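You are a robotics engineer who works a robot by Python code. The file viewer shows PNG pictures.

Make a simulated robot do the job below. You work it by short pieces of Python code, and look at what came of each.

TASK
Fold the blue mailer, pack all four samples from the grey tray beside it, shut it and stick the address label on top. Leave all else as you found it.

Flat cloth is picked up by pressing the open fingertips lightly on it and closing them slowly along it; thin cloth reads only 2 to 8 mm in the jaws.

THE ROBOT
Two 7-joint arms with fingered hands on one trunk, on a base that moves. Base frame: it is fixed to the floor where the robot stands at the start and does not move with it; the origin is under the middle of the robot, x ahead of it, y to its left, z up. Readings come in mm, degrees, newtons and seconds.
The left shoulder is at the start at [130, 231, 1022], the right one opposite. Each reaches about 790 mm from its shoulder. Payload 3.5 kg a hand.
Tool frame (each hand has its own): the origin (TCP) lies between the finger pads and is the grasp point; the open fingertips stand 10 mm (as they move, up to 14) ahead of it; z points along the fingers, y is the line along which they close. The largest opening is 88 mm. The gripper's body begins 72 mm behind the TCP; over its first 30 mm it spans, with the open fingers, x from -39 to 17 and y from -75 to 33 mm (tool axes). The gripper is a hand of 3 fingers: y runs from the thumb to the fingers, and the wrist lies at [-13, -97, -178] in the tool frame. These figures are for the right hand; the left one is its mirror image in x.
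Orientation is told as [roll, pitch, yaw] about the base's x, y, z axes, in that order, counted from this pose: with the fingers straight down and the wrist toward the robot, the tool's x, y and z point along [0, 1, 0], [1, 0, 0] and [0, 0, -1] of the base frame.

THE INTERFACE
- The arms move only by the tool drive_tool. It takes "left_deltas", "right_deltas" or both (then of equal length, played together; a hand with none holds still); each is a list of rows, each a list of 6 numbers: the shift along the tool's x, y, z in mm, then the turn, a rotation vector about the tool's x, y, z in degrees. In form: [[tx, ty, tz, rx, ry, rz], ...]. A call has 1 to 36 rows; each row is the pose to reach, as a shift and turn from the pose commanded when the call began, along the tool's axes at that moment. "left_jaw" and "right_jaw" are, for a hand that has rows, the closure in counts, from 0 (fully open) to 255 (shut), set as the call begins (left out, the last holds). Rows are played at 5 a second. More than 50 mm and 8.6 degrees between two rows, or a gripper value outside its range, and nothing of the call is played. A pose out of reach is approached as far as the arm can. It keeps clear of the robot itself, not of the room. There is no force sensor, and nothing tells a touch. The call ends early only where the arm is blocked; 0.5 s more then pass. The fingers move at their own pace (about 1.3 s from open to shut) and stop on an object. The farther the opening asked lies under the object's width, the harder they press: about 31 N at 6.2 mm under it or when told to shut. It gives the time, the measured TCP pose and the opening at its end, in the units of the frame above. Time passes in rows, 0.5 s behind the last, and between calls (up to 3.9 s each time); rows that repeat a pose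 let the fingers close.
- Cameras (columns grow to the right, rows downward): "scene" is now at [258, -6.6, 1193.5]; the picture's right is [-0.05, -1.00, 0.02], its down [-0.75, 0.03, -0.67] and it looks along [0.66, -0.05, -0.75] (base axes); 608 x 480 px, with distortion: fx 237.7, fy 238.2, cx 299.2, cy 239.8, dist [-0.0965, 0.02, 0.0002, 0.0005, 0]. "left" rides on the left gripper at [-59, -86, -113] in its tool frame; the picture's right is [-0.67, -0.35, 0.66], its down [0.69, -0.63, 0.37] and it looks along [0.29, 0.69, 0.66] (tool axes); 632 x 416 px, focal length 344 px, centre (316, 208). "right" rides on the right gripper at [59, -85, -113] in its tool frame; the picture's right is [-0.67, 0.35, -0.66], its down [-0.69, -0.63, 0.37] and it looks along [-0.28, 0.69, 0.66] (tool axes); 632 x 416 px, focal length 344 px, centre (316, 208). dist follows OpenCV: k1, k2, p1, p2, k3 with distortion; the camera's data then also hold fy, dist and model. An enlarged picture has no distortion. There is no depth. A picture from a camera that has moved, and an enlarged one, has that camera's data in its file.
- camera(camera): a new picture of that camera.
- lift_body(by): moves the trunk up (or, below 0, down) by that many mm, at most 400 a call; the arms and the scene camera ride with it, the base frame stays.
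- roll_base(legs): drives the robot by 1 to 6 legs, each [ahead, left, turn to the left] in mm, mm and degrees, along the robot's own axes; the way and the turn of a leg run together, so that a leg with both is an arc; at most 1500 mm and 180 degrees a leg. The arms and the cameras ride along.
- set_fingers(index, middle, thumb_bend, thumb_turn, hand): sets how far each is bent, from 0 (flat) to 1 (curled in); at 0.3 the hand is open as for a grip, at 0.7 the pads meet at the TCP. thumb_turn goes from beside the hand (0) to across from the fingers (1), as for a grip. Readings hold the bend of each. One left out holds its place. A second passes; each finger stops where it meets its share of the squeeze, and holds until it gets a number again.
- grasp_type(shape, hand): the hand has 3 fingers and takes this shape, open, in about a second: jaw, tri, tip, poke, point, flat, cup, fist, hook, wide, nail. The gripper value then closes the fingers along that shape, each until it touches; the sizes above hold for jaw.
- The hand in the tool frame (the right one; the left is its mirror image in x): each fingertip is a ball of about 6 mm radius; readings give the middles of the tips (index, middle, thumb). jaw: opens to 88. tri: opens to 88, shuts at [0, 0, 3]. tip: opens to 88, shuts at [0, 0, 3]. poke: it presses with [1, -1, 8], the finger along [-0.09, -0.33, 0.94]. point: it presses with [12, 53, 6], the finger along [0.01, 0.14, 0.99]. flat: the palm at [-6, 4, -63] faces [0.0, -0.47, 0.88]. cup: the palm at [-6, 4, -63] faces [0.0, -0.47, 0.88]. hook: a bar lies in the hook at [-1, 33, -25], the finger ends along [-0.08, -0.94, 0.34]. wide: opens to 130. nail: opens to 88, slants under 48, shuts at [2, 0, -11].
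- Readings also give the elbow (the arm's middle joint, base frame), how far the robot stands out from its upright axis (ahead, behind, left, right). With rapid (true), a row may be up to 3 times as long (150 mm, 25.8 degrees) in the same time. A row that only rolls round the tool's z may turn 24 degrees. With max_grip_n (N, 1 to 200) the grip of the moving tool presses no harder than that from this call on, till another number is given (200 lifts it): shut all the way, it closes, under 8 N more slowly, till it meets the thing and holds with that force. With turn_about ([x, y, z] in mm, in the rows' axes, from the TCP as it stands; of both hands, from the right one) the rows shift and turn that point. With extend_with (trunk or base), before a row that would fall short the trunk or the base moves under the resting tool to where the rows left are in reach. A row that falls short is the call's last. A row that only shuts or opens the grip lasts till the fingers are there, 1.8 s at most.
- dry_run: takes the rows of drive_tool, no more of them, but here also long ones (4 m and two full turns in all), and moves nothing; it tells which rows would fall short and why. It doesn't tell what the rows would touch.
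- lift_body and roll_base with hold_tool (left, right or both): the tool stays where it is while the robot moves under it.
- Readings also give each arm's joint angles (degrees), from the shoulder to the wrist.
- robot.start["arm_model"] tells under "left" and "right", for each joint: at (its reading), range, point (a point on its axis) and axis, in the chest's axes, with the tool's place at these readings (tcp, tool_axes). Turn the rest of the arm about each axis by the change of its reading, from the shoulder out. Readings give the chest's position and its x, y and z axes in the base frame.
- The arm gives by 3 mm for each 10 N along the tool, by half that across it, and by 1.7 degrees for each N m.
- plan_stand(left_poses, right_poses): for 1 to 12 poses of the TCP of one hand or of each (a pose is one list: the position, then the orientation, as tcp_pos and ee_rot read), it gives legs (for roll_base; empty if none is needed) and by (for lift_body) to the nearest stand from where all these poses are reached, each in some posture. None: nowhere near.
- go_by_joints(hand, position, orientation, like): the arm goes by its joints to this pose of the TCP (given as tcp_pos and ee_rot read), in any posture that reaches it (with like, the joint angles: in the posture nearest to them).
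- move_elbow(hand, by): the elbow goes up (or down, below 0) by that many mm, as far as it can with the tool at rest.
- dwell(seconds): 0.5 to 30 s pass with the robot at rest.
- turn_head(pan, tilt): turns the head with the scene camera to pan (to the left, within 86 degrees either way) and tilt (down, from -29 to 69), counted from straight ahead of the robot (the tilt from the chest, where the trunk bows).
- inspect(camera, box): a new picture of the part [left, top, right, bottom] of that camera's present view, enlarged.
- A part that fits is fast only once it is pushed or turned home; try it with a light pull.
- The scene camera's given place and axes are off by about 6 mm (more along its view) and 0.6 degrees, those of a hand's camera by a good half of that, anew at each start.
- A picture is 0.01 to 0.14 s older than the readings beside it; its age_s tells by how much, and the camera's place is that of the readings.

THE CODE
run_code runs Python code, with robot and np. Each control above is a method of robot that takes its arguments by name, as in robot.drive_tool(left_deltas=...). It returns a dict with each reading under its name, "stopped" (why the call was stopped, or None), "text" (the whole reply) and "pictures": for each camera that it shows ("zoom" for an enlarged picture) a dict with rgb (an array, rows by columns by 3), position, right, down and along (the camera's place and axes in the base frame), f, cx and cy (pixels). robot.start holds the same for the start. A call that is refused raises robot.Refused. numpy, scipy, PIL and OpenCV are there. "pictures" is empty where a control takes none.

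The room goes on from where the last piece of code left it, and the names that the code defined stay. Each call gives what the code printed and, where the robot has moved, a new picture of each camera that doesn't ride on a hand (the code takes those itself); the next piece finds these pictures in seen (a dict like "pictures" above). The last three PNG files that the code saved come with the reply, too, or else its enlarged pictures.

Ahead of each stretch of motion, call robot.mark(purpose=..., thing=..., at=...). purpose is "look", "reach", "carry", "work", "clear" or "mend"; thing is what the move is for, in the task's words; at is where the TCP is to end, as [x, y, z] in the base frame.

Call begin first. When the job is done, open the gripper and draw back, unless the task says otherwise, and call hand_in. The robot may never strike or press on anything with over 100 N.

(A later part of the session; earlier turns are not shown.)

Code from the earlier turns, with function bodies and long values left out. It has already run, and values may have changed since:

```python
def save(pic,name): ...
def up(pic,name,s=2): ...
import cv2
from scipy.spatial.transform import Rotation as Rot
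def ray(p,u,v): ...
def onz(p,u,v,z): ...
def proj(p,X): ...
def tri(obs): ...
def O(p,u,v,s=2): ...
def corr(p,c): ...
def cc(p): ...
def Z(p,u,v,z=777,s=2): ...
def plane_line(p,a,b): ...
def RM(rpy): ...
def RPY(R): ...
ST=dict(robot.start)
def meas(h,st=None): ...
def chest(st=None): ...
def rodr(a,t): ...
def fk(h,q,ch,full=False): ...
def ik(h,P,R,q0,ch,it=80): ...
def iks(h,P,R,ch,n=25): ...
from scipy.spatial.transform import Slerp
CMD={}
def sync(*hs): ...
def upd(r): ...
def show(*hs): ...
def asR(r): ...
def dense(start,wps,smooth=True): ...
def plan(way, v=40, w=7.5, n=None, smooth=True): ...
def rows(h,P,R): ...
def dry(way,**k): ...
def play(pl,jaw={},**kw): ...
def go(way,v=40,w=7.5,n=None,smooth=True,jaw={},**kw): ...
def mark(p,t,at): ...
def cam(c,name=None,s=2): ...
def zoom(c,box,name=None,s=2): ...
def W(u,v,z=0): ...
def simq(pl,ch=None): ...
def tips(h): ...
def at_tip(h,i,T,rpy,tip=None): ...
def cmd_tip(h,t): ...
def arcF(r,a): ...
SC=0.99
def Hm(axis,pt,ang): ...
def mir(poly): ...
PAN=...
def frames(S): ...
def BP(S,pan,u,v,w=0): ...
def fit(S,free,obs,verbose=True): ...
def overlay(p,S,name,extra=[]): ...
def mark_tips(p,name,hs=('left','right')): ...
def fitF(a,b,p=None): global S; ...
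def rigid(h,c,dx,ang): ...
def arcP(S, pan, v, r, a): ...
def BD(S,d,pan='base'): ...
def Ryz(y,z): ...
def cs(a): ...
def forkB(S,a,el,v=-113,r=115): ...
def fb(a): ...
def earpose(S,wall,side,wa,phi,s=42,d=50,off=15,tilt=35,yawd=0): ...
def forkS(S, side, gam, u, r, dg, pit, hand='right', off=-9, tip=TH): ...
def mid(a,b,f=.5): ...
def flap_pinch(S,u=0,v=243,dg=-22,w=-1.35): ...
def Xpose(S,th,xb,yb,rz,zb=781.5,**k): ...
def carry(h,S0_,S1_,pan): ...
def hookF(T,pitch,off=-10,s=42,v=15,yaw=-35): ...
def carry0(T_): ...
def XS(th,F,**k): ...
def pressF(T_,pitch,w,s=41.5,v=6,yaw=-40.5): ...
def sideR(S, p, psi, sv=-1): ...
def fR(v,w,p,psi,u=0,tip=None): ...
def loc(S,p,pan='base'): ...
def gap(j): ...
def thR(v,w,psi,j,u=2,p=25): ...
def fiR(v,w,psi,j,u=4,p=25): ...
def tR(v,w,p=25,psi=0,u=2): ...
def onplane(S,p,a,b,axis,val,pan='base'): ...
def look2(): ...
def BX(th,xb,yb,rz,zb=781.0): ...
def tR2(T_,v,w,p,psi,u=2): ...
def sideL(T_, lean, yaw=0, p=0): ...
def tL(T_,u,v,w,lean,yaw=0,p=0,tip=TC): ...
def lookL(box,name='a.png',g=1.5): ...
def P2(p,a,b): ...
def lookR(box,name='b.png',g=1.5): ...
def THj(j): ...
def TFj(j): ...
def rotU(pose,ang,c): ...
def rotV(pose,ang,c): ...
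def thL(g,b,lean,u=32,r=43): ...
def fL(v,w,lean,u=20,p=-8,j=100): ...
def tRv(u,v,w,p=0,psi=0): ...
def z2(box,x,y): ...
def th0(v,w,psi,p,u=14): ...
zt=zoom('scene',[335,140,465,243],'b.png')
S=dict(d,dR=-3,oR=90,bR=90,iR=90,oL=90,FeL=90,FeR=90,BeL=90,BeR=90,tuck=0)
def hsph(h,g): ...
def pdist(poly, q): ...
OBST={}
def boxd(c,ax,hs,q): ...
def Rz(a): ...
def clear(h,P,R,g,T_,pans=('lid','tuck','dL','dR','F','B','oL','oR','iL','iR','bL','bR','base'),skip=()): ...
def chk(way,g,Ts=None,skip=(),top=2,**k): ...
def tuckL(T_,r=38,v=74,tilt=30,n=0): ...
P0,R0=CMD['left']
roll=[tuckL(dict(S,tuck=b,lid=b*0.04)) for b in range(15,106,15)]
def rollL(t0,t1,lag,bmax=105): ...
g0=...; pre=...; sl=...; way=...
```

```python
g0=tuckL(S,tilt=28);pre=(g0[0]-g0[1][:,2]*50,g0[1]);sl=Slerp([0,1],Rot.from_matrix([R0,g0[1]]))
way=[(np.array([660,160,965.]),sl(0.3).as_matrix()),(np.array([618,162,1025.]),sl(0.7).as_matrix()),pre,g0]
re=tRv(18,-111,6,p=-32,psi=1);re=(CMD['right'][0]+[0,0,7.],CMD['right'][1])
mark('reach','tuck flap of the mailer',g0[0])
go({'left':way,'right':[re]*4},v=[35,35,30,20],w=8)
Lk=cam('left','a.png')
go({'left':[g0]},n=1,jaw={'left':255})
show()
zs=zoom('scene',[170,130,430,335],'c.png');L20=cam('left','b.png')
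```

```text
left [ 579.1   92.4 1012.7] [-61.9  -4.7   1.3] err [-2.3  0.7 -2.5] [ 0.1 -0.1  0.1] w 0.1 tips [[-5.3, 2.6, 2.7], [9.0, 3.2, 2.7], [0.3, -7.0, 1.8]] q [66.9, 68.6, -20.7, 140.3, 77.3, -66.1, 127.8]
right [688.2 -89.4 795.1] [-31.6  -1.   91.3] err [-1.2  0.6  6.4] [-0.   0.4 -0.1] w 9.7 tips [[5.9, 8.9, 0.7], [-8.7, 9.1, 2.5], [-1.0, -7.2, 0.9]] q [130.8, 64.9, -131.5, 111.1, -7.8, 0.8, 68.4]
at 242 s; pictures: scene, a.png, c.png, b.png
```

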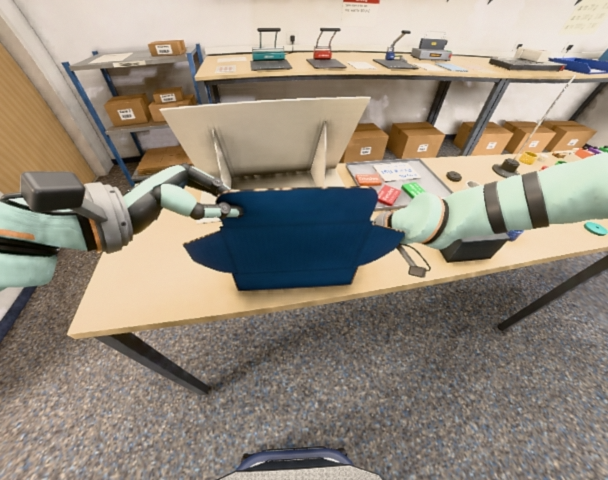

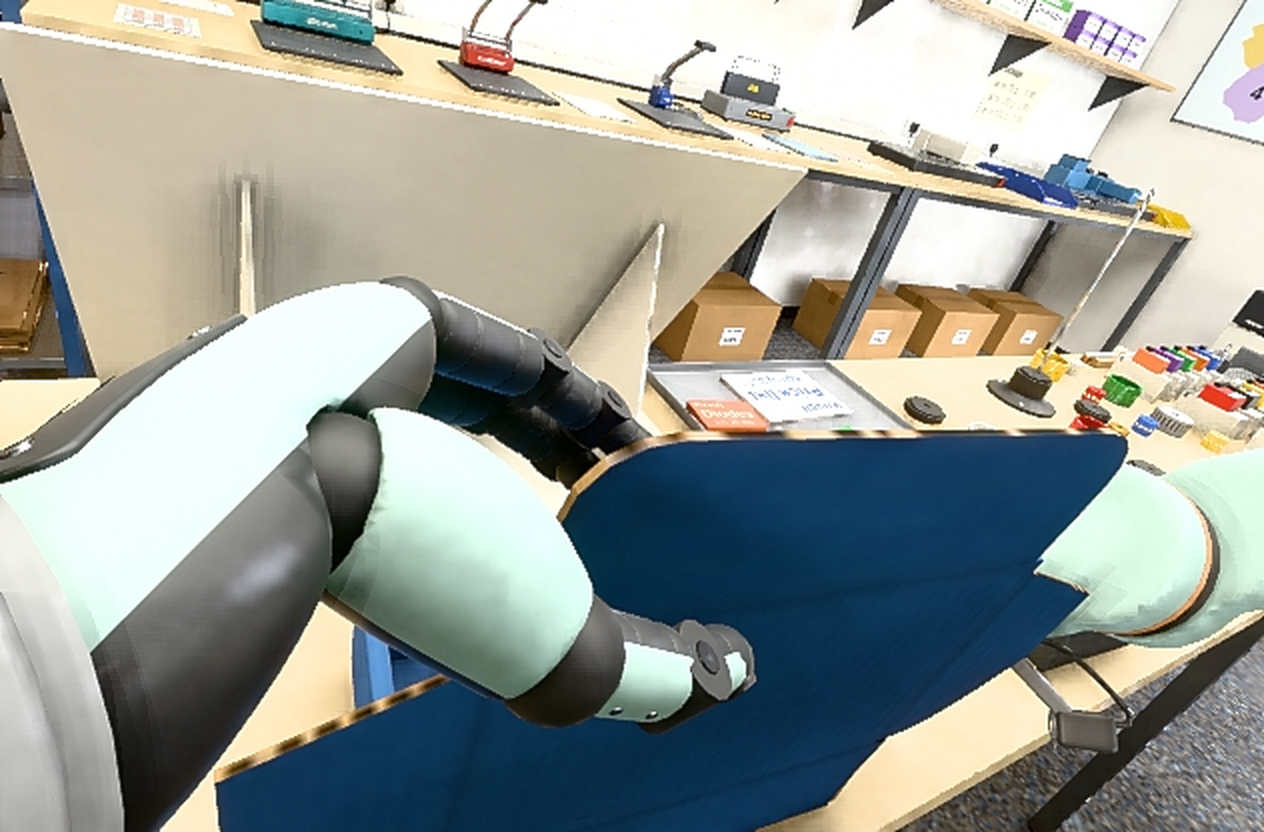

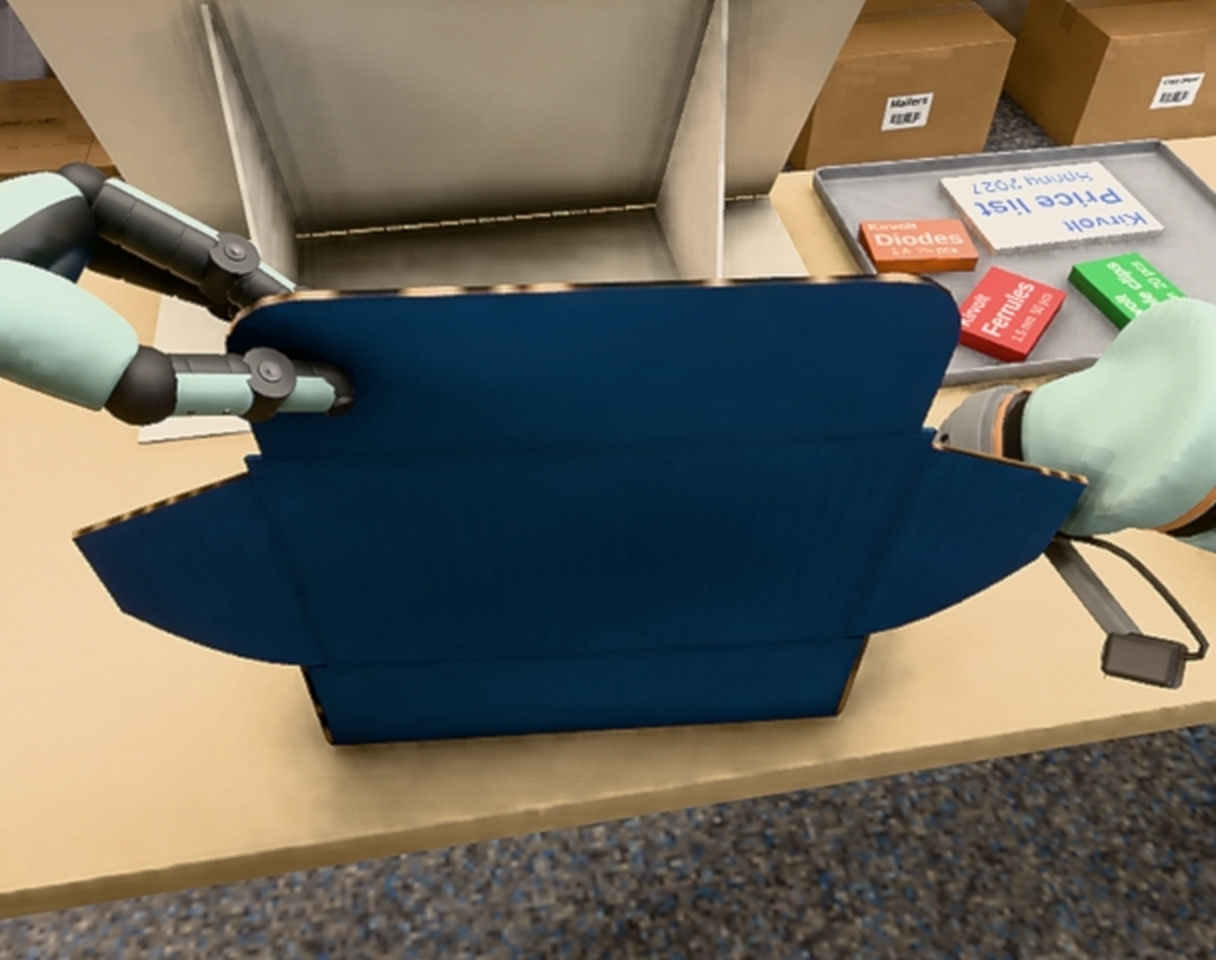

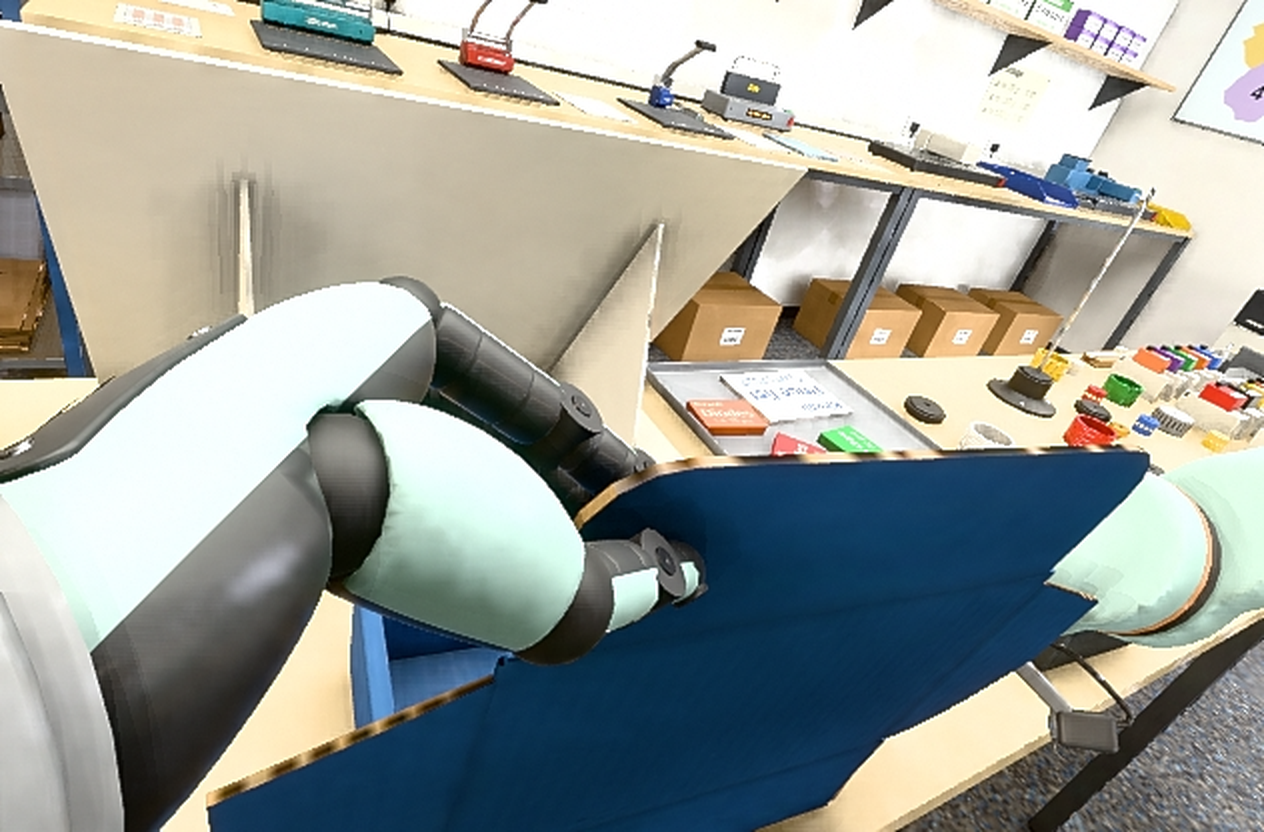

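```python
off=CMD['left'][0]-meas('left')[0]
def rollL(t0,t1,lag,bmax=102,r=35.5):
    out=[]
    for b in np.linspace(15,bmax,7):
        f=b/bmax;P=tuckL(dict(S,tuck=b,lid=b*.04),r=r)[0]+off;R=tuckL(dict(S,tuck=b-lag*f*f,lid=b*.04),tilt=t0+(t1-t0)*f)[1];out.append((P,R))
    return out
rl=rollL(28,18,4)
dry({'left':rl})
mark('work','tuck flap of the mailer',rl[-1][0])
go({'left':rl},w=8)
show()
zs=zoom('scene',[170,130,430,335],'c.png');L21=cam('left','b.png')
```

```text
14 rows: every row is in reach
left fingertips at the last pose, as now bent (base frame): [[634.0, 89.0, 971.0], [620.0, 93.0, 972.0], [630.0, 91.0, 981.0]]
left [630.4  94.7 976.1] [ 109.5   82.8 -177.5] err [-1.6  2.6  1.2] [-0.2 -0.3 -0.2] w 0.1 tips [[-5.5, -1.1, 1.7], [8.9, 1.9, 3.4], [0.8, -8.7, 1.4]] q [87.9, 61.8, -48.3, 91.8, 163.9, -93.1, 153.8]
right [688.4 -89.1 795. ] [-31.6  -1.   91.4] err [-1.   0.9  6.3] [-0.   0.4 -0. ] w 9.6 tips [[5.9, 8.9, 0.7], [-8.7, 9.1, 2.5], [-2.0, -6.3, 1.3]] q [130.9, 65.0, -131.4, 111.1, -7.9, 1.0, 68.3]
at 245 s; pictures: scene, c.png, b.png
```

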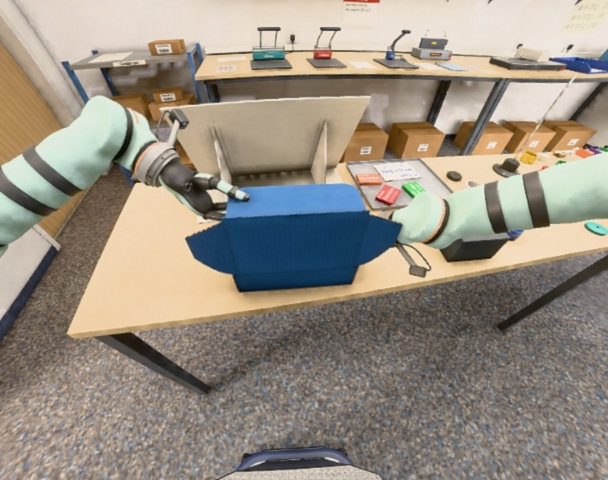

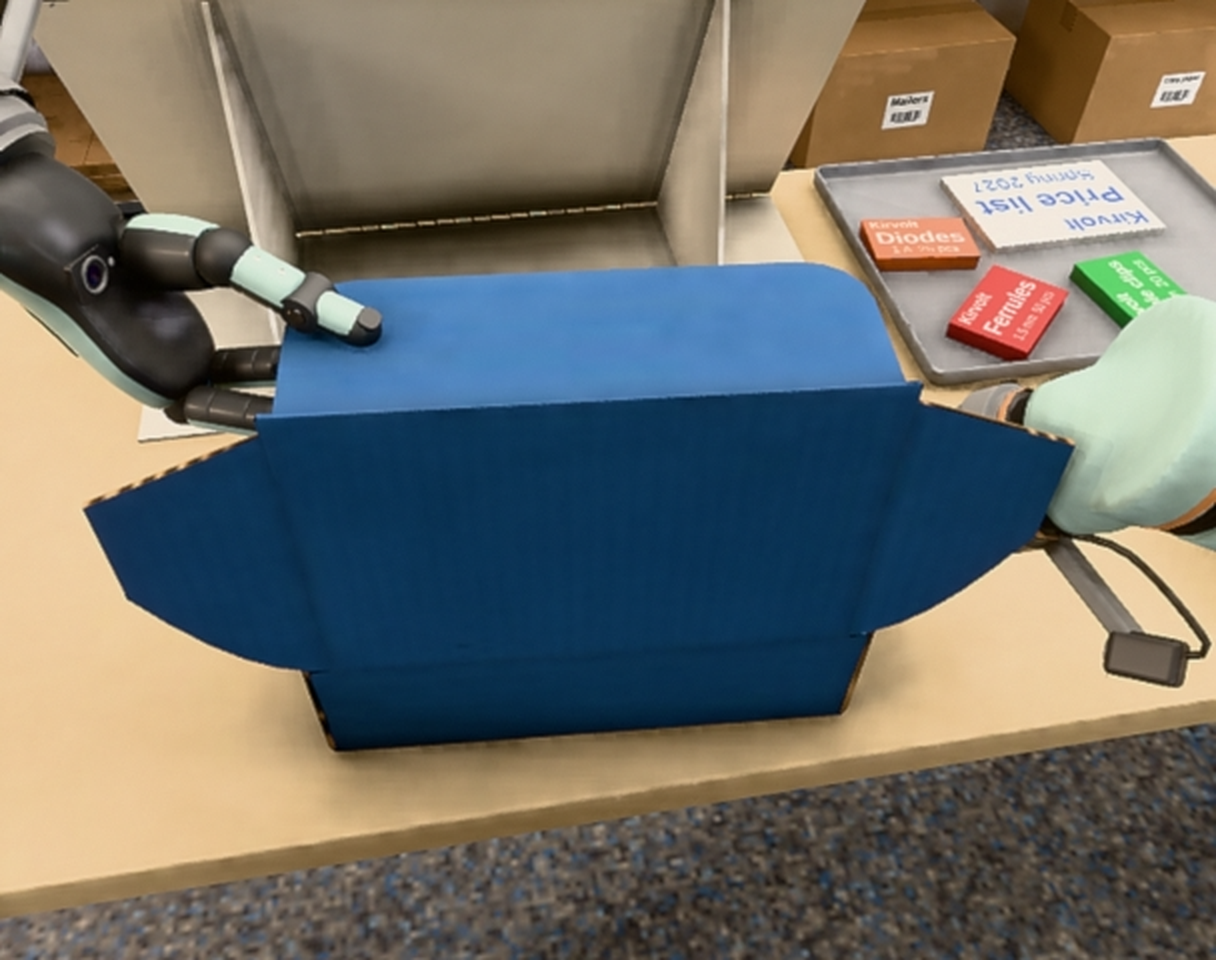

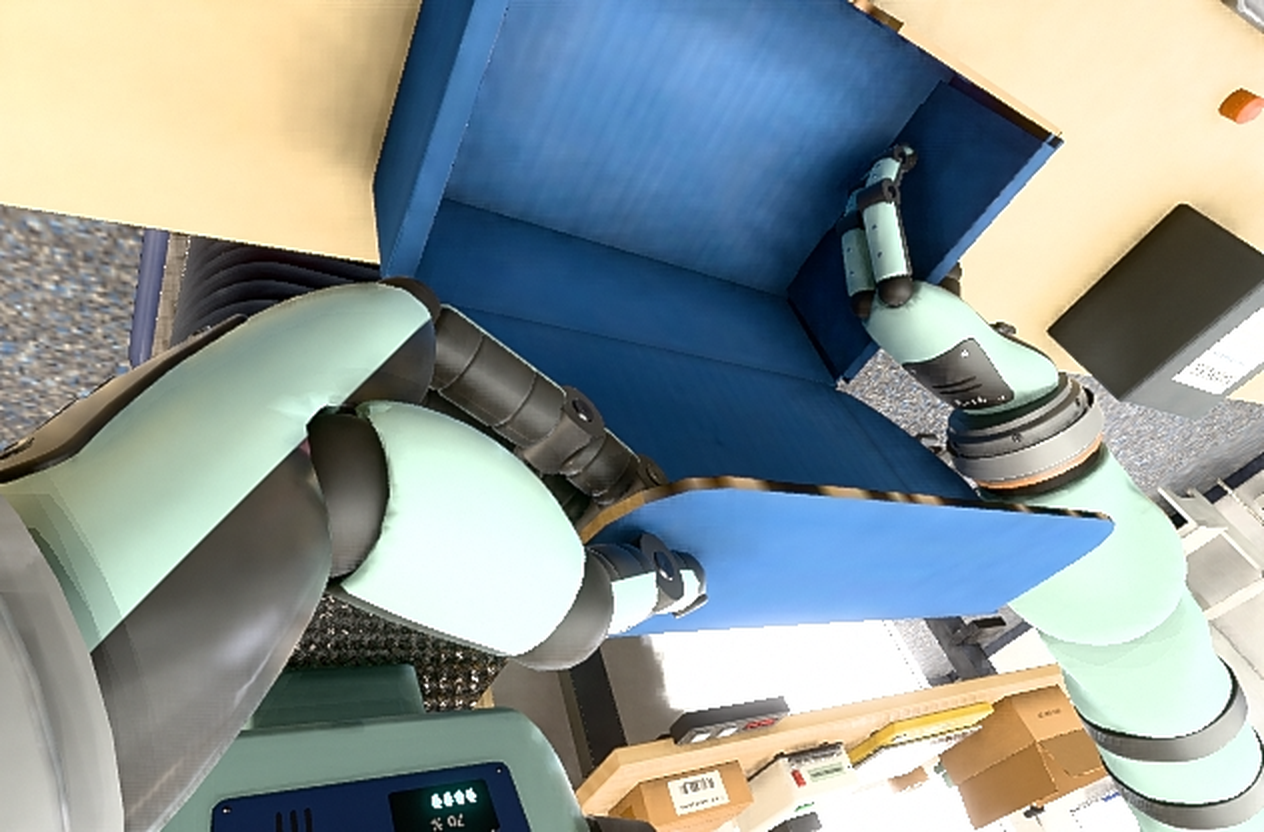

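```python
obsS=[(('lid',-266.3,103.2,-2.7),zs,257,417),(('lid',-266.3,-103.2,-2.7),zs,922,383),(('base',-68,115.2,-2.7),zs,335,750),(('base',-68,-115.2,-2.7),zs,843,712),(('dL',-238.3,161.6,-1.3),zs,85,507),(('dR',-238.3,-161.6,-1.3),zs,1074,443),
(('tuck',-328,-75,-2.7),zs,800,263),(('B',-136.3,111,-2.7),zs,310,672),(('tuck',-328,75,-1.3),L21,715,483),(('tuck',-328,-75,-1.3),L21,1085,516)]
c=fit(dict(S,lid=4,tuck=90),['x','y','rz','B','lid','tuck','dL','dR'],obsS)
overlay(L21,c,'b.png')
```

```text
{'x': 669.0, 'y': 22.4, 'z': 780.6, 'rz': 2.8, 'ry': 0.0, 'rx': 0.0, 'F': 88.1, 'B': 85.6, 'FeL': 90.0, 'FeR': 90.0, 'lid': 4.7, 'dR': -1.1, 'BeR': 90.0, 'BeL': 90.0, 'dL': -4.3, 'oR': 90.0, 'bR': 90.0, 'iR': 90.0, 'oL': 90.0, 'iL': 90.0, 'bL': 90.0, 'tuck': 89.3} res [8. 8. 2. 2. 1. 0. 5. 1. 2. 9.]
at 245 s; pictures: b.png
```

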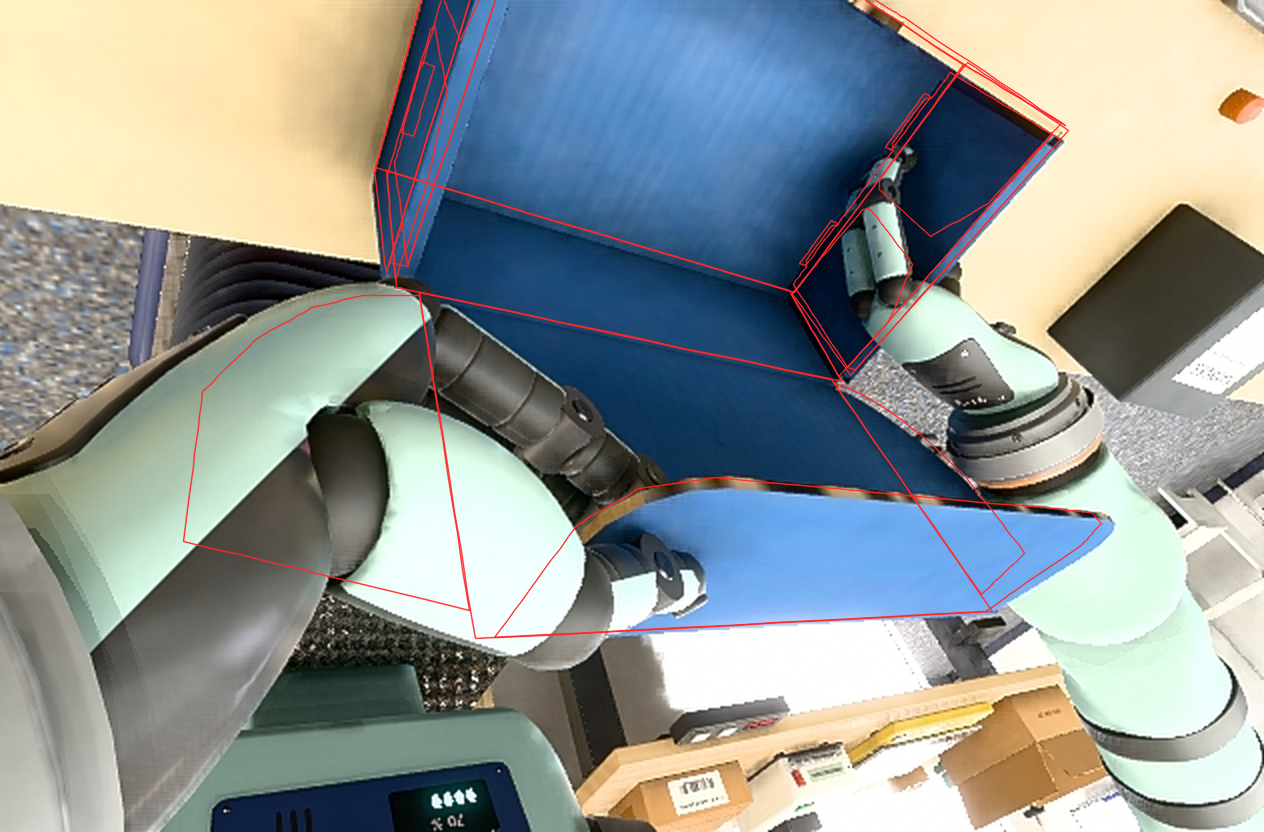

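```python
def Pz(p,a,b,z):
    o,d=ray(cc(p),(a+.5)/2-.5,(b+.5)/2-.5);return o+d*(z-o[2])/d[2]
def hgt(p,top,bot,z0):
    B=Pz(p,*bot,z0);zs_=np.arange(z0,z0+40,.25);e=[np.linalg.norm(Pz(p,*top,z)[:2]-B[:2]) for z in zs_];return zs_[np.argmin(e)]-z0
z0=782
for nm,top,bot,cs_ in [('book',(447,408),(446,420),[(339,272),(646,239),(774,367),(447,408)]),('diodes',(416,423),(408,450),[(186,353),(380,349),(416,423)]),('ferr',(504,604),(500,627),[(443,441),(585,492),(504,604),(358,555)]),('clips',(597,438),(588,466),[(722,414),(597,438)])]:
    h=hgt(zt,top,bot,z0);Q=np.array([Pz(zt,*c_,z0+h) for c_ in cs_]);print(nm,h,Q.round(0).tolist(),np.linalg.norm(np.diff(Q,axis=0),axis=1).round(1))
print(ST['stands out'],ST['robot x, y, heading'],ST['chest position'],ST['trunk travel left (down, up)'])
print([Pz(zt,*c_,795).round(0) for c_ in [(98,255),(765,198),(1085,505),(325,655)]])
```

```text
book 4.75 [[1048.0, -256.0, 787.0], [1070.0, -383.0, 787.0], [981.0, -397.0, 787.0], [958.0, -270.0, 787.0]] [129.   90.3 129. ]
diodes 11.0 [[985.0, -182.0, 793.0], [986.0, -252.0, 793.0], [940.0, -252.0, 793.0]] [70.3 45.6]
ferr 8.75 [[933.0, -260.0, 791.0], [903.0, -299.0, 791.0], [846.0, -254.0, 791.0], [872.0, -214.0, 791.0]] [49.1 73.  47. ]
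clips 11.25 [[943.0, -360.0, 793.0], [930.0, -312.0, 793.0]] [50.4]
[653.0, 248.0, 493.0, 467.0] [100.3, 34.4, 0.1] [174.1, 35.9, 1007.8] [-99.0, 356.0]
[array([1048., -162.,  795.]), array([1086., -433.,  795.]), array([ 886., -460.,  795.]), array([ 819., -189.,  795.])]
at 245 s; pictures: none, as the robot has not moved
```

```python
S.update(x=668.5,y=21.5,rz=2.5,B=85.5,lid=0,tuck=50,dL=-4.5,dR=-1.5)
P,R=CMD['left']
go({'left':[(P+[-2,0,-8.5],R)]},n=2)
a=tuckL(dict(S,tuck=72,lid=2),r=36,tilt=22);b=tuckL(dict(S,tuck=52,lid=1),r=37,v=84,tilt=26);c=tuckL(dict(S,tuck=35),r=55,v=140,tilt=40)
R_w=Rot.from_euler('xyz',[0,0,0],degrees=True).as_matrix()@Ryz([1,0,0],[0,0,-1])
sl=Slerp([0,1],Rot.from_matrix([c[1],R_w]))
d=(np.array([590,235,1035.]),sl(0.55).as_matrix())
way=[a,b,c,d]
chk({'left':way},55,Ts=lambda f:dict(S,tuck=max(50,100-250*f)),v=[20,20,30,35],w=8)
dry({'left':way},v=[20,20,30,35],w=8)
mark('clear','tuck flap of the mailer',d[0])
go({'left':way},v=[20,20,30,35],w=8,jaw={'left':120})
show()
zs=zoom('scene',[170,130,430,335],'c.png');L22=cam('left','b.png')
```

```text
left 0 [628.  92. 974.] wr [ 669.  265. 1072.] [(6, 'tuck', 'th'), (26, 'lid', 'tipM')]
left 1 [626.  92. 981.] wr [ 656.  264. 1085.] [(-1, 'tuck', 'th'), (28, 'lid', 'tipM')]
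left 2 [623.  93. 988.] wr [ 642.  264. 1095.] [(-6, 'tuck', 'th2'), (30, 'lid', 'tipM')]
left 3 [621.  93. 993.] wr [ 628.  263. 1104.] [(2, 'tuck', 'th2'), (31, 'lid', 'tipM')]
left 4 [617.  95. 997.] wr [ 614.  263. 1111.] [(8, 'tuck', 'th'), (32, 'lid', 'tipM')]
left 5 [ 614.   99. 1000.] wr [ 599.  265. 1117.] [(14, 'tuck', 'th'), (33, 'lid', 'tipM')]
left 6 [ 612.  105. 1005.] wr [ 589.  268. 1125.] [(19, 'tuck', 'th'), (34, 'lid', 'tipM')]
left 7 [ 610.  122. 1014.] wr [ 583.  277. 1141.] [(15, 'tuck', 'tipI'), (38, 'lid', 'tipM')]
left 8 [ 609.  144. 1022.] wr [ 576.  292. 1157.] [(23, 'tuck', 'tipI'), (50, 'lid', 'tipM')]
left 9 [ 607.  163. 1027.] wr [ 569.  302. 1170.] [(40, 'tuck', 'tipI'), (61, 'dL', 'tipM')]
left 10 [ 604.  181. 1030.] wr [ 561.  305. 1185.] [(57, 'tuck', 'tipI'), (70, 'dL', 'tipM')]
left 11 [ 600.  199. 1032.] wr [ 552.  307. 1198.] [(74, 'tuck', 'tipI'), (78, 'dL', 'tipM')]
left 12 [ 595.  217. 1034.] wr [ 540.  308. 1207.] [(88, 'dL', 'tipM'), (92, 'tuck', 'tipI')]
left 13 [ 590.  235. 1035.] wr [ 527.  308. 1214.] [(96, 'dL', 'tipI'), (110, 'tuck', 'tipI')]
14 rows: every row is in reach
left fingertips at the last pose, as now bent (base frame): [[590.0, 231.0, 1034.0], [586.0, 243.0, 1029.0], [580.0, 233.0, 1035.0]]
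left [ 587.3  234.5 1033.1] [-21.9  13.1   4.8] err [-2.7 -0.5 -1.9] [-0.  -0.3  0.3] w 46.1 tips [[-5.2, 28.7, 4.3], [10.1, 28.7, 3.1], [0.3, -29.9, 2.4]] q [93.7, 85.1, -32.3, 117.5, 136.4, -110.0, 110.3]
right [688.6 -89.1 794.8] [-31.7  -1.   91.4] err [-0.8  0.9  6.1] [-0.   0.3 -0. ] w 9.6 tips [[5.9, 8.9, 0.7], [-8.7, 9.1, 2.5], [-2.0, -6.3, 1.3]] q [131.1, 65.1, -131.5, 111.2, -7.9, 1.0, 68.4]
at 249 s; pictures: scene, c.png, b.png
```

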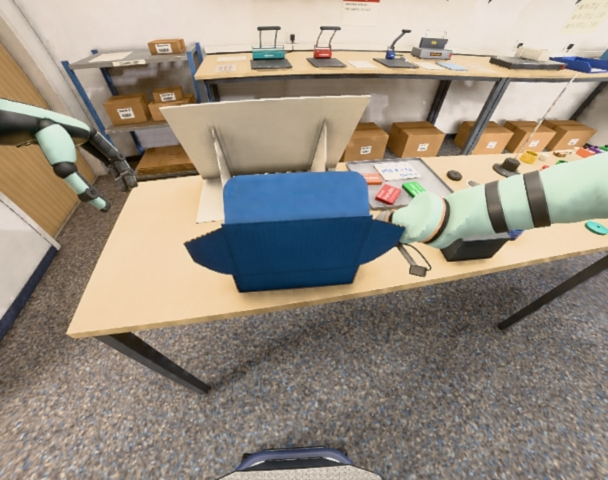

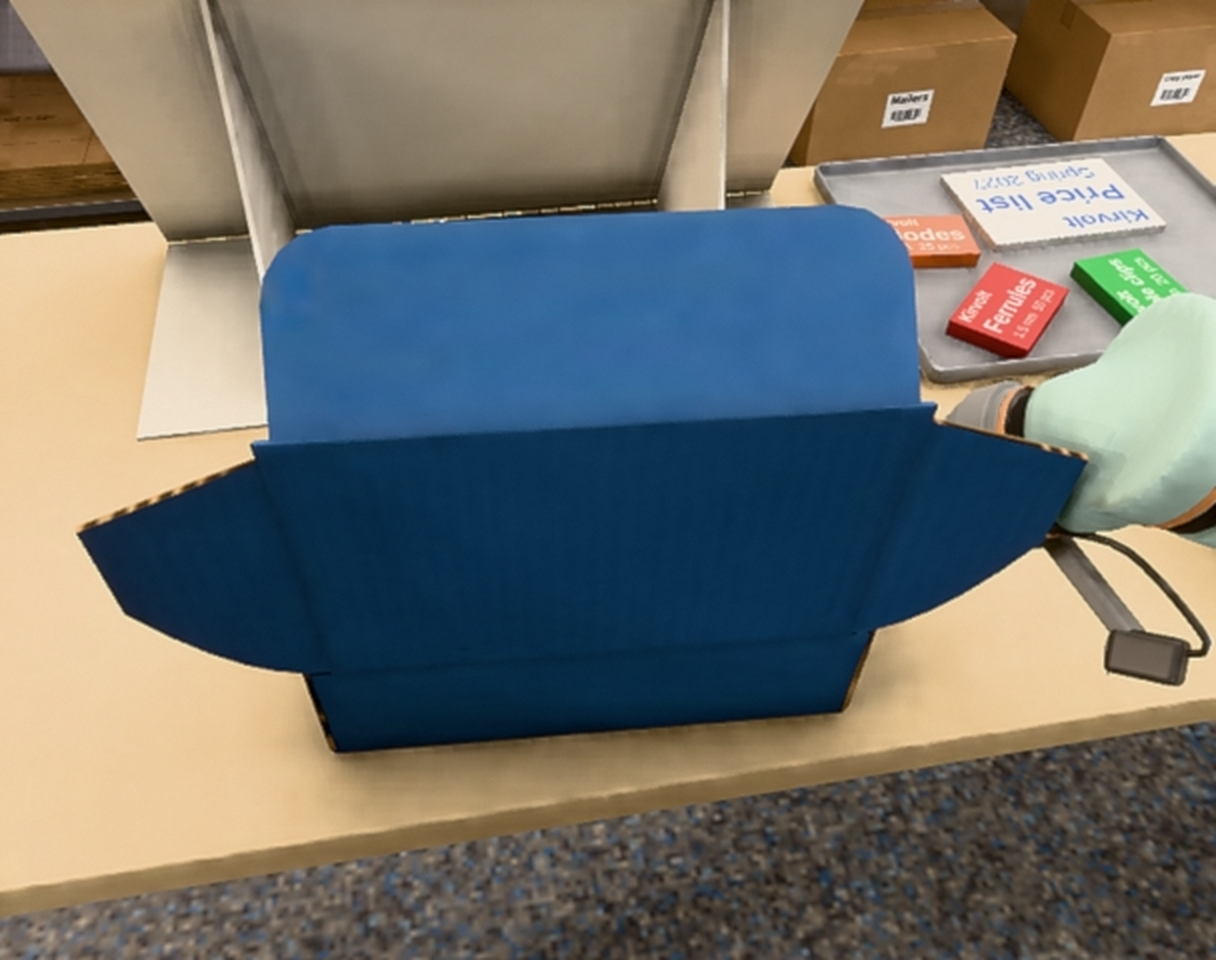

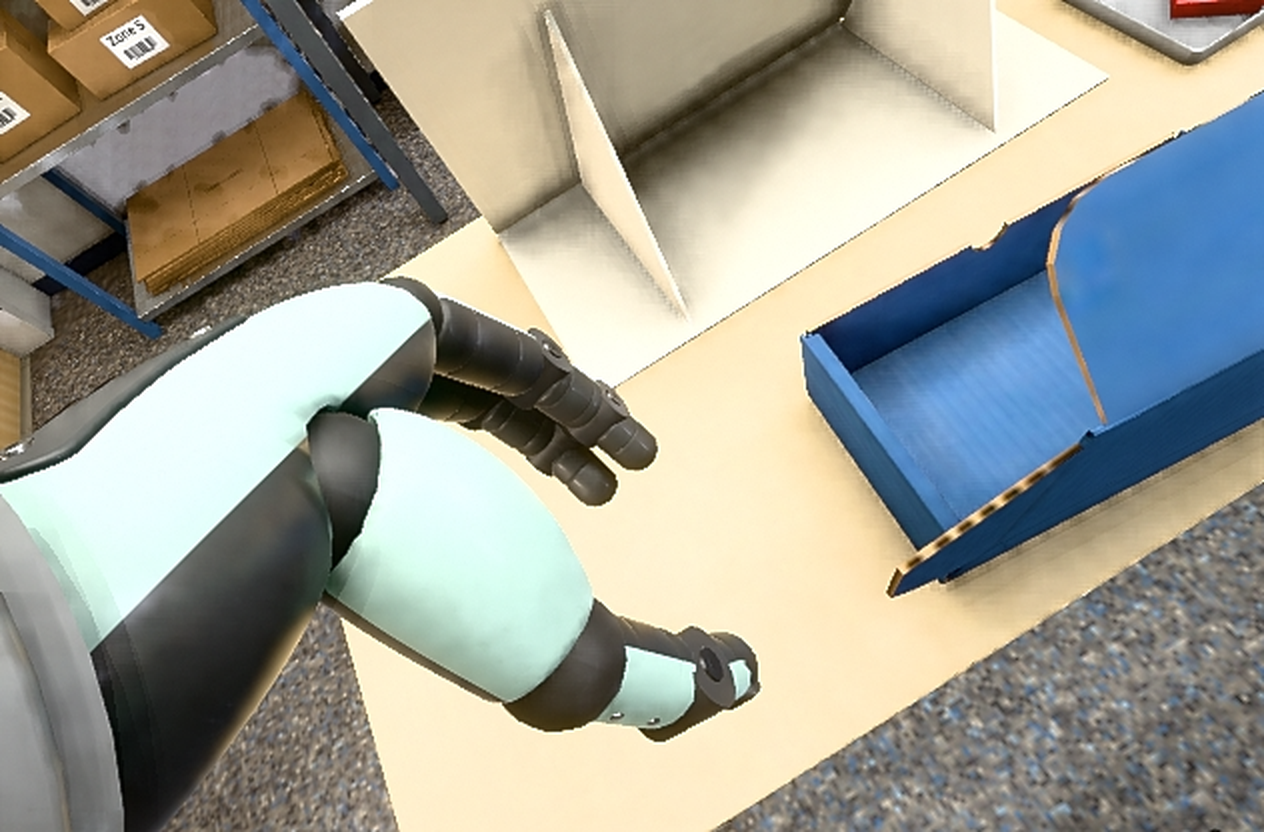

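```python
obsS=[(('lid',-266.3,103.2,-2.7),zs,251,444),(('lid',-266.3,-103.2,-2.7),zs,936,404),(('base',-68,115.2,-2.7),zs,335,752),(('base',-68,-115.2,-2.7),zs,844,710),(('dL',-238.3,161.6,-1.3),zs,79,532),(('dR',-238.3,-161.6,-1.3),zs,1087,458),
(('tuck',-328,-75,-2.7),zs,835,206),(('tuck',-328,75,-2.7),zs,335,227),(('tuck',-311,97.7,-1.3),L22,1050,265),(('lid',-266.3,103.2,-2.7),L22,1088,433),(('dL',-238.3,161.6,-1.3),L22,898,572),(('oL',68,183,-2.7),L22,803,338),(('oL',68,115.2,-2.7),L22,808,392)]
c=fit(S,['x','y','rz','B','lid','tuck','dL','dR'],obsS)
S=dict(c,x=c['x']-1,y=c['y']-0.7)
Sc=cam('scene','a.png')
print(tri([P2(Sc,324,216),P2(L22,341,15)]))
print(tri([P2(Sc,741,191),P2(L20,806,172)]))
```

```text
{'x': 667.7, 'y': 21.3, 'z': 780.6, 'rz': 2.9, 'ry': 0.0, 'rx': 0.0, 'F': 88.1, 'B': 82.6, 'FeL': 90.0, 'FeR': 90.0, 'lid': 6.0, 'dR': -1.5, 'BeR': 90.0, 'BeL': 90.0, 'dL': -5.7, 'oR': 90.0, 'bR': 90.0, 'iR': 90.0, 'oL': 90.0, 'iL': 90.0, 'bL': 90.0, 'tuck': 49.5} res [ 3.  3.  0.  2.  2.  0.  5.  6. 13.  6.  2.  9.  8.]
(array([ 843.2,  269.5, 1038.9]), [0.0, 0.0])
(array([ 883.4, -143.1, 1043.9]), [1.9, 1.9])
at 249 s; pictures: a.png
```

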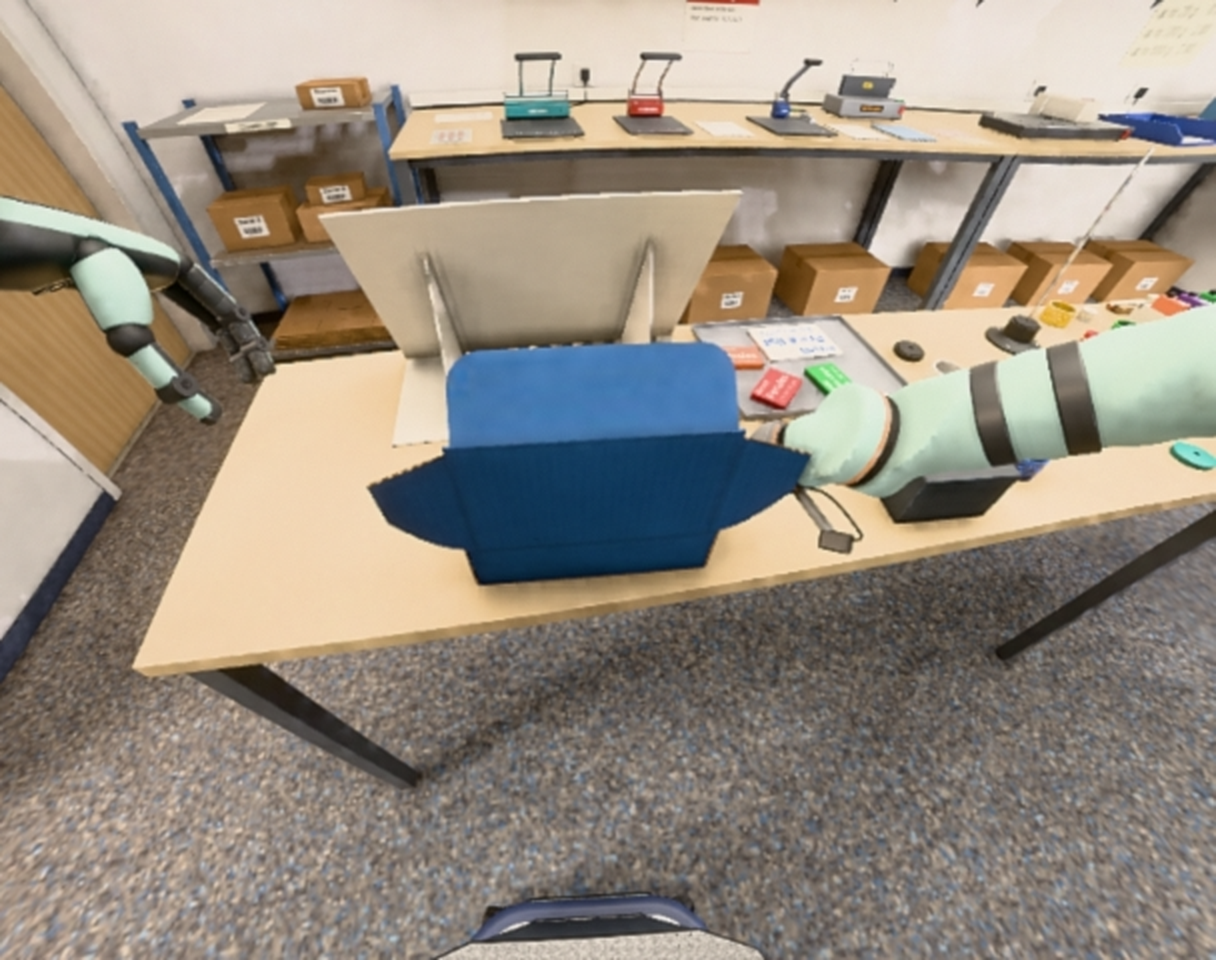

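```python
S.update(B=84,lid=3.5,tuck=51)
OBST['stand']=(np.array([863+90,63+9,911.]),Rz(5.6),np.array([90,210,134.]))
OBST['gusR']=(np.array([900,-62,880.]),Rz(6),np.array([48,4,102.]))
OBST['gusL']=(np.array([866,187,880.]),Rz(6),np.array([48,4,102.]))
Rx=lambda a:Rot.from_euler('x',a,degrees=True).as_matrix();Ry=lambda a:Rot.from_euler('y',a,degrees=True).as_matrix()
RD=Ryz([1,0,0],[0,0,-1])
def armclear(h,q,ch,T_,pans=('lid','tuck','dL','dR')):
    P,R,pts,ax=fk(h,q,ch,True);W=np.r_[np.linspace(pts[3],pts[5],7),np.linspace(pts[1],pts[3],4)];r=np.r_[np.linspace(62,48,7),[65]*4];Fm=frames(T_);out=[]
    for k in pans:
        Mi=np.linalg.inv(Fm[k]);qq=W@Mi[:3,:3].T+Mi[:3,3];d=pdist(PAN[k][3],qq)*SC-r;out.append((round(float(d.min())),k,int(d.argmin())))
    for k,(c,ax,hs) in OBST.items():
        d=boxd(c,ax,hs,W)-r;out.append((round(float(d.min())),k,int(d.argmin())))
    return sorted(out)[0]
ch0=chest();q0=np.array(ST['right_joint angles']);print(fk('right',q0,ch0,True)[2].round(0),meas('right')[0]+meas('right')[1]@[-13,-97,-178])
def bookpose(u,v,gam,t,rho,dx,lift=3):
    # booklet frame: x short axis (thumb->fingers), y long, z up
    Rb=Rz(S['rz'])@Rz(gam)@Ry(t);low=45*abs(np.sin(np.radians(t)))
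    C=BP(S,'base',u,v,0)+[0,0,low+lift+3]
    return C+Rb@[0,dx,6.],Rb@Rx(rho)@RD,C,Rb
res=[]
for gam in (0,10,18,162,170,180):
  for t in (0,10,20,28,35):
    for rho in (-15,0,15,30):
      best=None
      for u in (-8,0,8,14):
        for v in (-30,-15,0):
          for dx in (-20,0,20):
            P,R,C,Rb=bookpose(u,v,gam,t,rho,dx)
            K=np.array([loc(S,C+Rb@[a*45,b*64.5,0]) for a in(1,-1) for b in(1,-1)]);m=min(66-abs(K[:,0]).max(),105-abs(K[:,1]).max())
            cl=clear('right',P,R,104,S,pans=('lid','tuck','dR','F','B','iR','bR'))[0:2];cl=[c_ for c_ in cl if c_[1]!='table'][0];sc=min(cl[0],m)
            if best is None or sc>best[0]: best=(sc,gam,t,rho,u,v,dx,cl,round(m))
      res.append(best)
for r_ in sorted(res,key=lambda r:-r[0])[:40]: print(r_)
```

```text
[[ 208. -137.  995.]
 [ 232. -195. 1020.]
 [ 294. -247. 1060.]
 [ 459. -356. 1138.]
 [ 524. -310. 1084.]
 [ 606. -190.  955.]
 [ 628. -156.  918.]] [ 608.6 -190.8  951.4]
(np.float64(10.0), 170, 35, 30, 8, -15, -20, (11, 'B', 'pipI'), 10)
(9, 162, 35, 30, 0, -15, -20, (9, 'B', 'pipI'), 10)
(8, 180, 35, 30, 14, 0, -20, (8, 'F', 'th'), 15)
(np.float64(7.700000000000003), 162, 28, 30, 0, -15, -20, (9, 'B', 'pipI'), 8)
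(np.float64(7.200000000000003), 170, 28, 30, 8, -15, 0, (8, 'B', 'pipI'), 7)
(7, 162, 28, 15, 0, -15, -20, (7, 'B', 'pipI'), 8)
(7, 170, 28, 15, 8, -15, -20, (7, 'F', 'th'), 7)
(6, 10, 35, 30, -8, -15, 20, (6, 'F', 'pipI'), 10)
(6, 180, 20, -15, 8, -30, -20, (6, 'F', 'th2'), 10)
(6, 180, 20, 0, 8, -30, -20, (6, 'F', 'th'), 10)
(6, 180, 20, 15, 8, -30, -20, (6, 'F', 'th2'), 10)
(6, 180, 28, 30, 8, -30, -20, (6, 'B', 'pipI'), 10)
(np.float64(5.200000000000003), 162, 20, 0, 0, -15, -20, (6, 'B', 'pipI'), 5)
(np.float64(5.200000000000003), 162, 20, 15, 0, -15, -20, (8, 'B', 'pipI'), 5)
(np.float64(5.200000000000003), 162, 20, 30, 0, -15, -20, (7, 'F', 'th2'), 5)
(5, 10, 35, 15, -8, -15, 20, (5, 'tuck', 'wr'), 10)
(5, 162, 20, -15, 0, -15, -20, (5, 'B', 'pipI'), 5)
(5, 170, 10, -15, 0, -15, -20, (5, 'B', 'pipI'), 11)
(5, 170, 10, 0, 0, -15, -20, (5, 'F', 'th2'), 11)
(5, 170, 20, 30, 0, -15, -20, (5, 'B', 'pipI'), 13)
(5, 180, 20, 30, 8, -30, -20, (5, 'F', 'th2'), 10)
(np.float64(4.600000000000001), 170, 20, -15, 8, -15, 0, (6, 'B', 'pipI'), 5)
(np.float64(4.600000000000001), 170, 20, 0, 8, -15, 0, (7, 'B', 'pipI'), 5)
(np.float64(4.600000000000001), 170, 20, 15, 8, -15, 0, (6, 'F', 'th2'), 5)
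(4, 170, 0, -15, 0, -15, 0, (4, 'B', 'dipI'), 10)
(4, 170, 10, 15, 0, -15, -20, (4, 'F', 'th2'), 11)
(4, 170, 10, 30, 0, -15, 0, (4, 'B', 'dipI'), 11)
(4, 180, 28, 15, 14, -30, -20, (4, 'F', 'th'), 10)
(np.float64(3.299999999999997), 162, 10, -15, 0, -15, -20, (5, 'F', 'th2'), 3)
(np.float64(3.299999999999997), 162, 10, 0, 0, -15, -20, (4, 'F', 'th2'), 3)
(np.float64(3.299999999999997), 162, 10, 15, 0, -15, 0, (5, 'B', 'dipI'), 3)
(np.float64(3.299999999999997), 162, 10, 30, 0, -15, 0, (6, 'B', 'dipI'), 3)
(3, 0, 28, 30, -8, -30, -20, (3, 'F', 'pipI'), 10)
(3, 0, 35, 0, -8, -30, -20, (3, 'F', 'pipI'), 10)
(3, 0, 35, 15, -8, -30, -20, (3, 'F', 'pipI'), 10)
(3, 0, 35, 30, -8, -30, -20, (3, 'F', 'pipI'), 10)
(3, 10, 28, 30, -8, -30, 0, (3, 'F', 'pipI'), 4)
(3, 170, 0, 0, 0, -15, 0, (3, 'F', 'th2'), 10)
(3, 170, 0, 30, 0, -15, 20, (3, 'B', 'dipI'), 10)
(3, 180, 10, -15, 0, -30, -20, (3, 'B', 'dipM'), 10)
at 249 s; pictures: none, as the robot has not moved
```

```python
def chs(dx,dy,yaw=0):
    b=np.array([100.3,34.4,0]);Q=Rz(yaw);return (b+[dx,dy,0]+Q@(ch0[0]-b),Q@ch0[1])
def track(h,way,q,ch,start,T_=None,verbose=False):
    sv=CMD[h];CMD[h]=start
    try: Ps,Rs=plan({h:way})[h]
    finally: CMD[h]=sv
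    worst=0;cm=(999,)
    for p,r in zip(Ps,Rs):
        q,e=ik(h,p,r,q,ch);worst=max(worst,e);cm=min(cm,armclear(h,q,ch,T_ or S))
    return q,round(worst,1),cm,len(Ps)
BK=np.array([1014,-326,784.]);bky=9.0
def pickB(rho,dx,up=0): Rb=Rz(bky);return (BK+Rb@[0,dx,6.+up],Rb@Rx(rho)@RD)
lift=tRv(10,-120,130,p=0,psi=5)
for dxb,dyb in ((130,-30),(160,-30),(160,-80)):
  ch=chs(dxb,dyb)
  for gam,t,rho,u,v,dx in [(10,35,30,-8,-15,20),(10,35,15,-8,-15,20),(10,28,30,-8,-30,0),(170,20,15,0,-15,0),(170,28,15,8,-15,-20),(162,28,15,0,-15,-20),(162,20,0,0,-15,-20)]:
    q,e=ik('right',*lift,q0,ch0);st=(lift[0]+[dxb,dyb,0],lift[1])
    q,e1,c1,n1=track('right',[pickB(rho,dx,90),pickB(rho,dx)],q,ch,st);qp=q.round(0)
    P,R,C,Rb=bookpose(u,v,gam,t,rho,dx);pk=pickB(rho,dx,120)
    mid=(np.array([760,-200,930.]),Slerp([0,1],Rot.from_matrix([pk[1],R]))(0.6).as_matrix())
    q,e2,c2,n2=track('right',[pk,mid,(P+[15,-10,95],R),(P,R)],q,ch,pickB(rho,dx))
    print((dxb,dyb),(gam,t,rho),'pick',e1,qp,'place',e2,c2,n2,q.round(0))
```

```text
(130, -30) (10, 35, 30) pick 15.7 [ 95.  41. -88.   6. -47.  71. 131.] place 166.0 (-69, 'stand', 6) 20 [ 113.   -3. -145.    4.  -45.  131.  156.]
(130, -30) (10, 35, 15) pick 5.7 [ 100.   37. -143.    4.   -5.   67.  132.] place 158.1 (-59, 'tuck', 10) 20 [ 116.   -8. -145.    4.  -58.  136.  153.]
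(130, -30) (10, 28, 30) pick 22.0 [ 94.  49. -86.  18. -47.  64. 136.] place 52.0 (7, 'tuck', 6) 19 [ 154.   39. -145.  123.   25.    5.  170.]
(130, -30) (170, 20, 15) pick 7.5 [ 100.   42. -111.   11.  -36.   62.  134.] place 133.5 (-66, 'lid', 10) 29 [ 116.  -16. -145.    4.  -85.  162.  -13.]
(130, -30) (170, 28, 15) pick 14.1 [ 98.  42. -94.   7. -52.  65. 132.] place 131.2 (-60, 'tuck', 1) 29 [ 119.  -19. -145.    4.  -88.  162.  -10.]
(130, -30) (162, 28, 15) pick 14.1 [ 98.  42. -94.   7. -52.  65. 132.] place 130.8 (-60, 'tuck', 1) 28 [ 119.  -18. -145.    4.  -86.  162.   -2.]
(130, -30) (162, 20, 0) pick 0.2 [ 112.   46. -141.   32.  -21.   42.  142.] place 0.2 (5, 'tuck', 4) 28 [ 142.   28. -119.   99.  -49.   62.   60.]
(160, -30) (10, 35, 30) pick 0.1 [ 109.   51. -140.   37.    9.   55.  125.] place 60.5 (-6, 'tuck', 5) 20 [ 159.   29. -145.  122.   33.   14.  170.]
(160, -30) (10, 35, 15) pick 0.1 [ 117.   54. -139.   51.   -8.   37.  139.] place 68.0 (-25, 'tuck', 6) 20 [ 168.   17. -145.  122.   34.   14.  170.]
(160, -30) (10, 28, 30) pick 5.7 [  96.   42. -139.    4.    3.   77.  125.] place 214.5 (-110, 'stand', 6) 19 [ 112.   -0. -145.    4.  -70.  162.  127.]
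(160, -30) (170, 20, 15) pick 0.1 [ 115.   54. -139.   45.   -7.   41.  135.] place 0.1 (9, 'tuck', 4) 29 [ 145.   22. -121.   99.  -51.   73.   61.]
(160, -30) (170, 28, 15) pick 0.1 [ 112.   53. -140.   39.   -5.   47.  131.] place 0.1 (-2, 'tuck', 5) 29 [ 149.   18. -121.   98.  -53.   70.   68.]
(160, -30) (162, 28, 15) pick 0.1 [ 112.   53. -140.   39.   -5.   47.  131.] place 0.1 (0, 'tuck', 5) 28 [ 149.   18. -121.   98.  -51.   68.   75.]
(160, -30) (162, 20, 0) pick 0.2 [ 119.   54. -141.   52.  -28.   30.  152.] place 0.1 (10, 'tuck', 5) 28 [ 142.   30. -116.  105.  -52.   59.   68.]
(160, -80) (10, 35, 30) pick 0.1 [ 114.   51. -139.   47.   10.   45.  130.] place 56.9 (-8, 'tuck', 5) 20 [ 161.   19. -143.  115.   41.   19.  169.]
(160, -80) (10, 35, 15) pick 0.1 [ 120.   51. -139.   57.  -11.   30.  148.] place 66.4 (-22, 'tuck', 5) 20 [ 168.    9. -145.  113.   35.   24.  170.]
(160, -80) (10, 28, 30) pick 0.1 [ 112.   50. -139.   42.    9.   50.  128.] place 56.5 (8, 'tuck', 6) 19 [ 157.   30. -140.  124.   39.    2.  169.]
(160, -80) (170, 20, 15) pick 0.1 [ 119.   52. -139.   53.   -9.   33.  144.] place 0.1 (5, 'tuck', 4) 29 [ 143.   15. -117.   89.  -52.   79.   61.]
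(160, -80) (170, 28, 15) pick 0.1 [ 117.   52. -139.   49.   -8.   37.  140.] place 0.1 (-4, 'tuck', 5) 29 [ 148.   10. -118.   87.  -52.   75.   66.]
(160, -80) (162, 28, 15) pick 0.1 [ 117.   52. -139.   49.   -8.   37.  140.] place 0.1 (-2, 'tuck', 5) 28 [ 148.   10. -119.   87.  -49.   74.   73.]
(160, -80) (162, 20, 0) pick 0.1 [ 123.   50. -143.   58.  -34.   26.  166.] place 0.1 (9, 'tuck', 4) 28 [ 140.   23. -111.   96.  -54.   64.   70.]
at 249 s; pictures: none, as the robot has not moved
```

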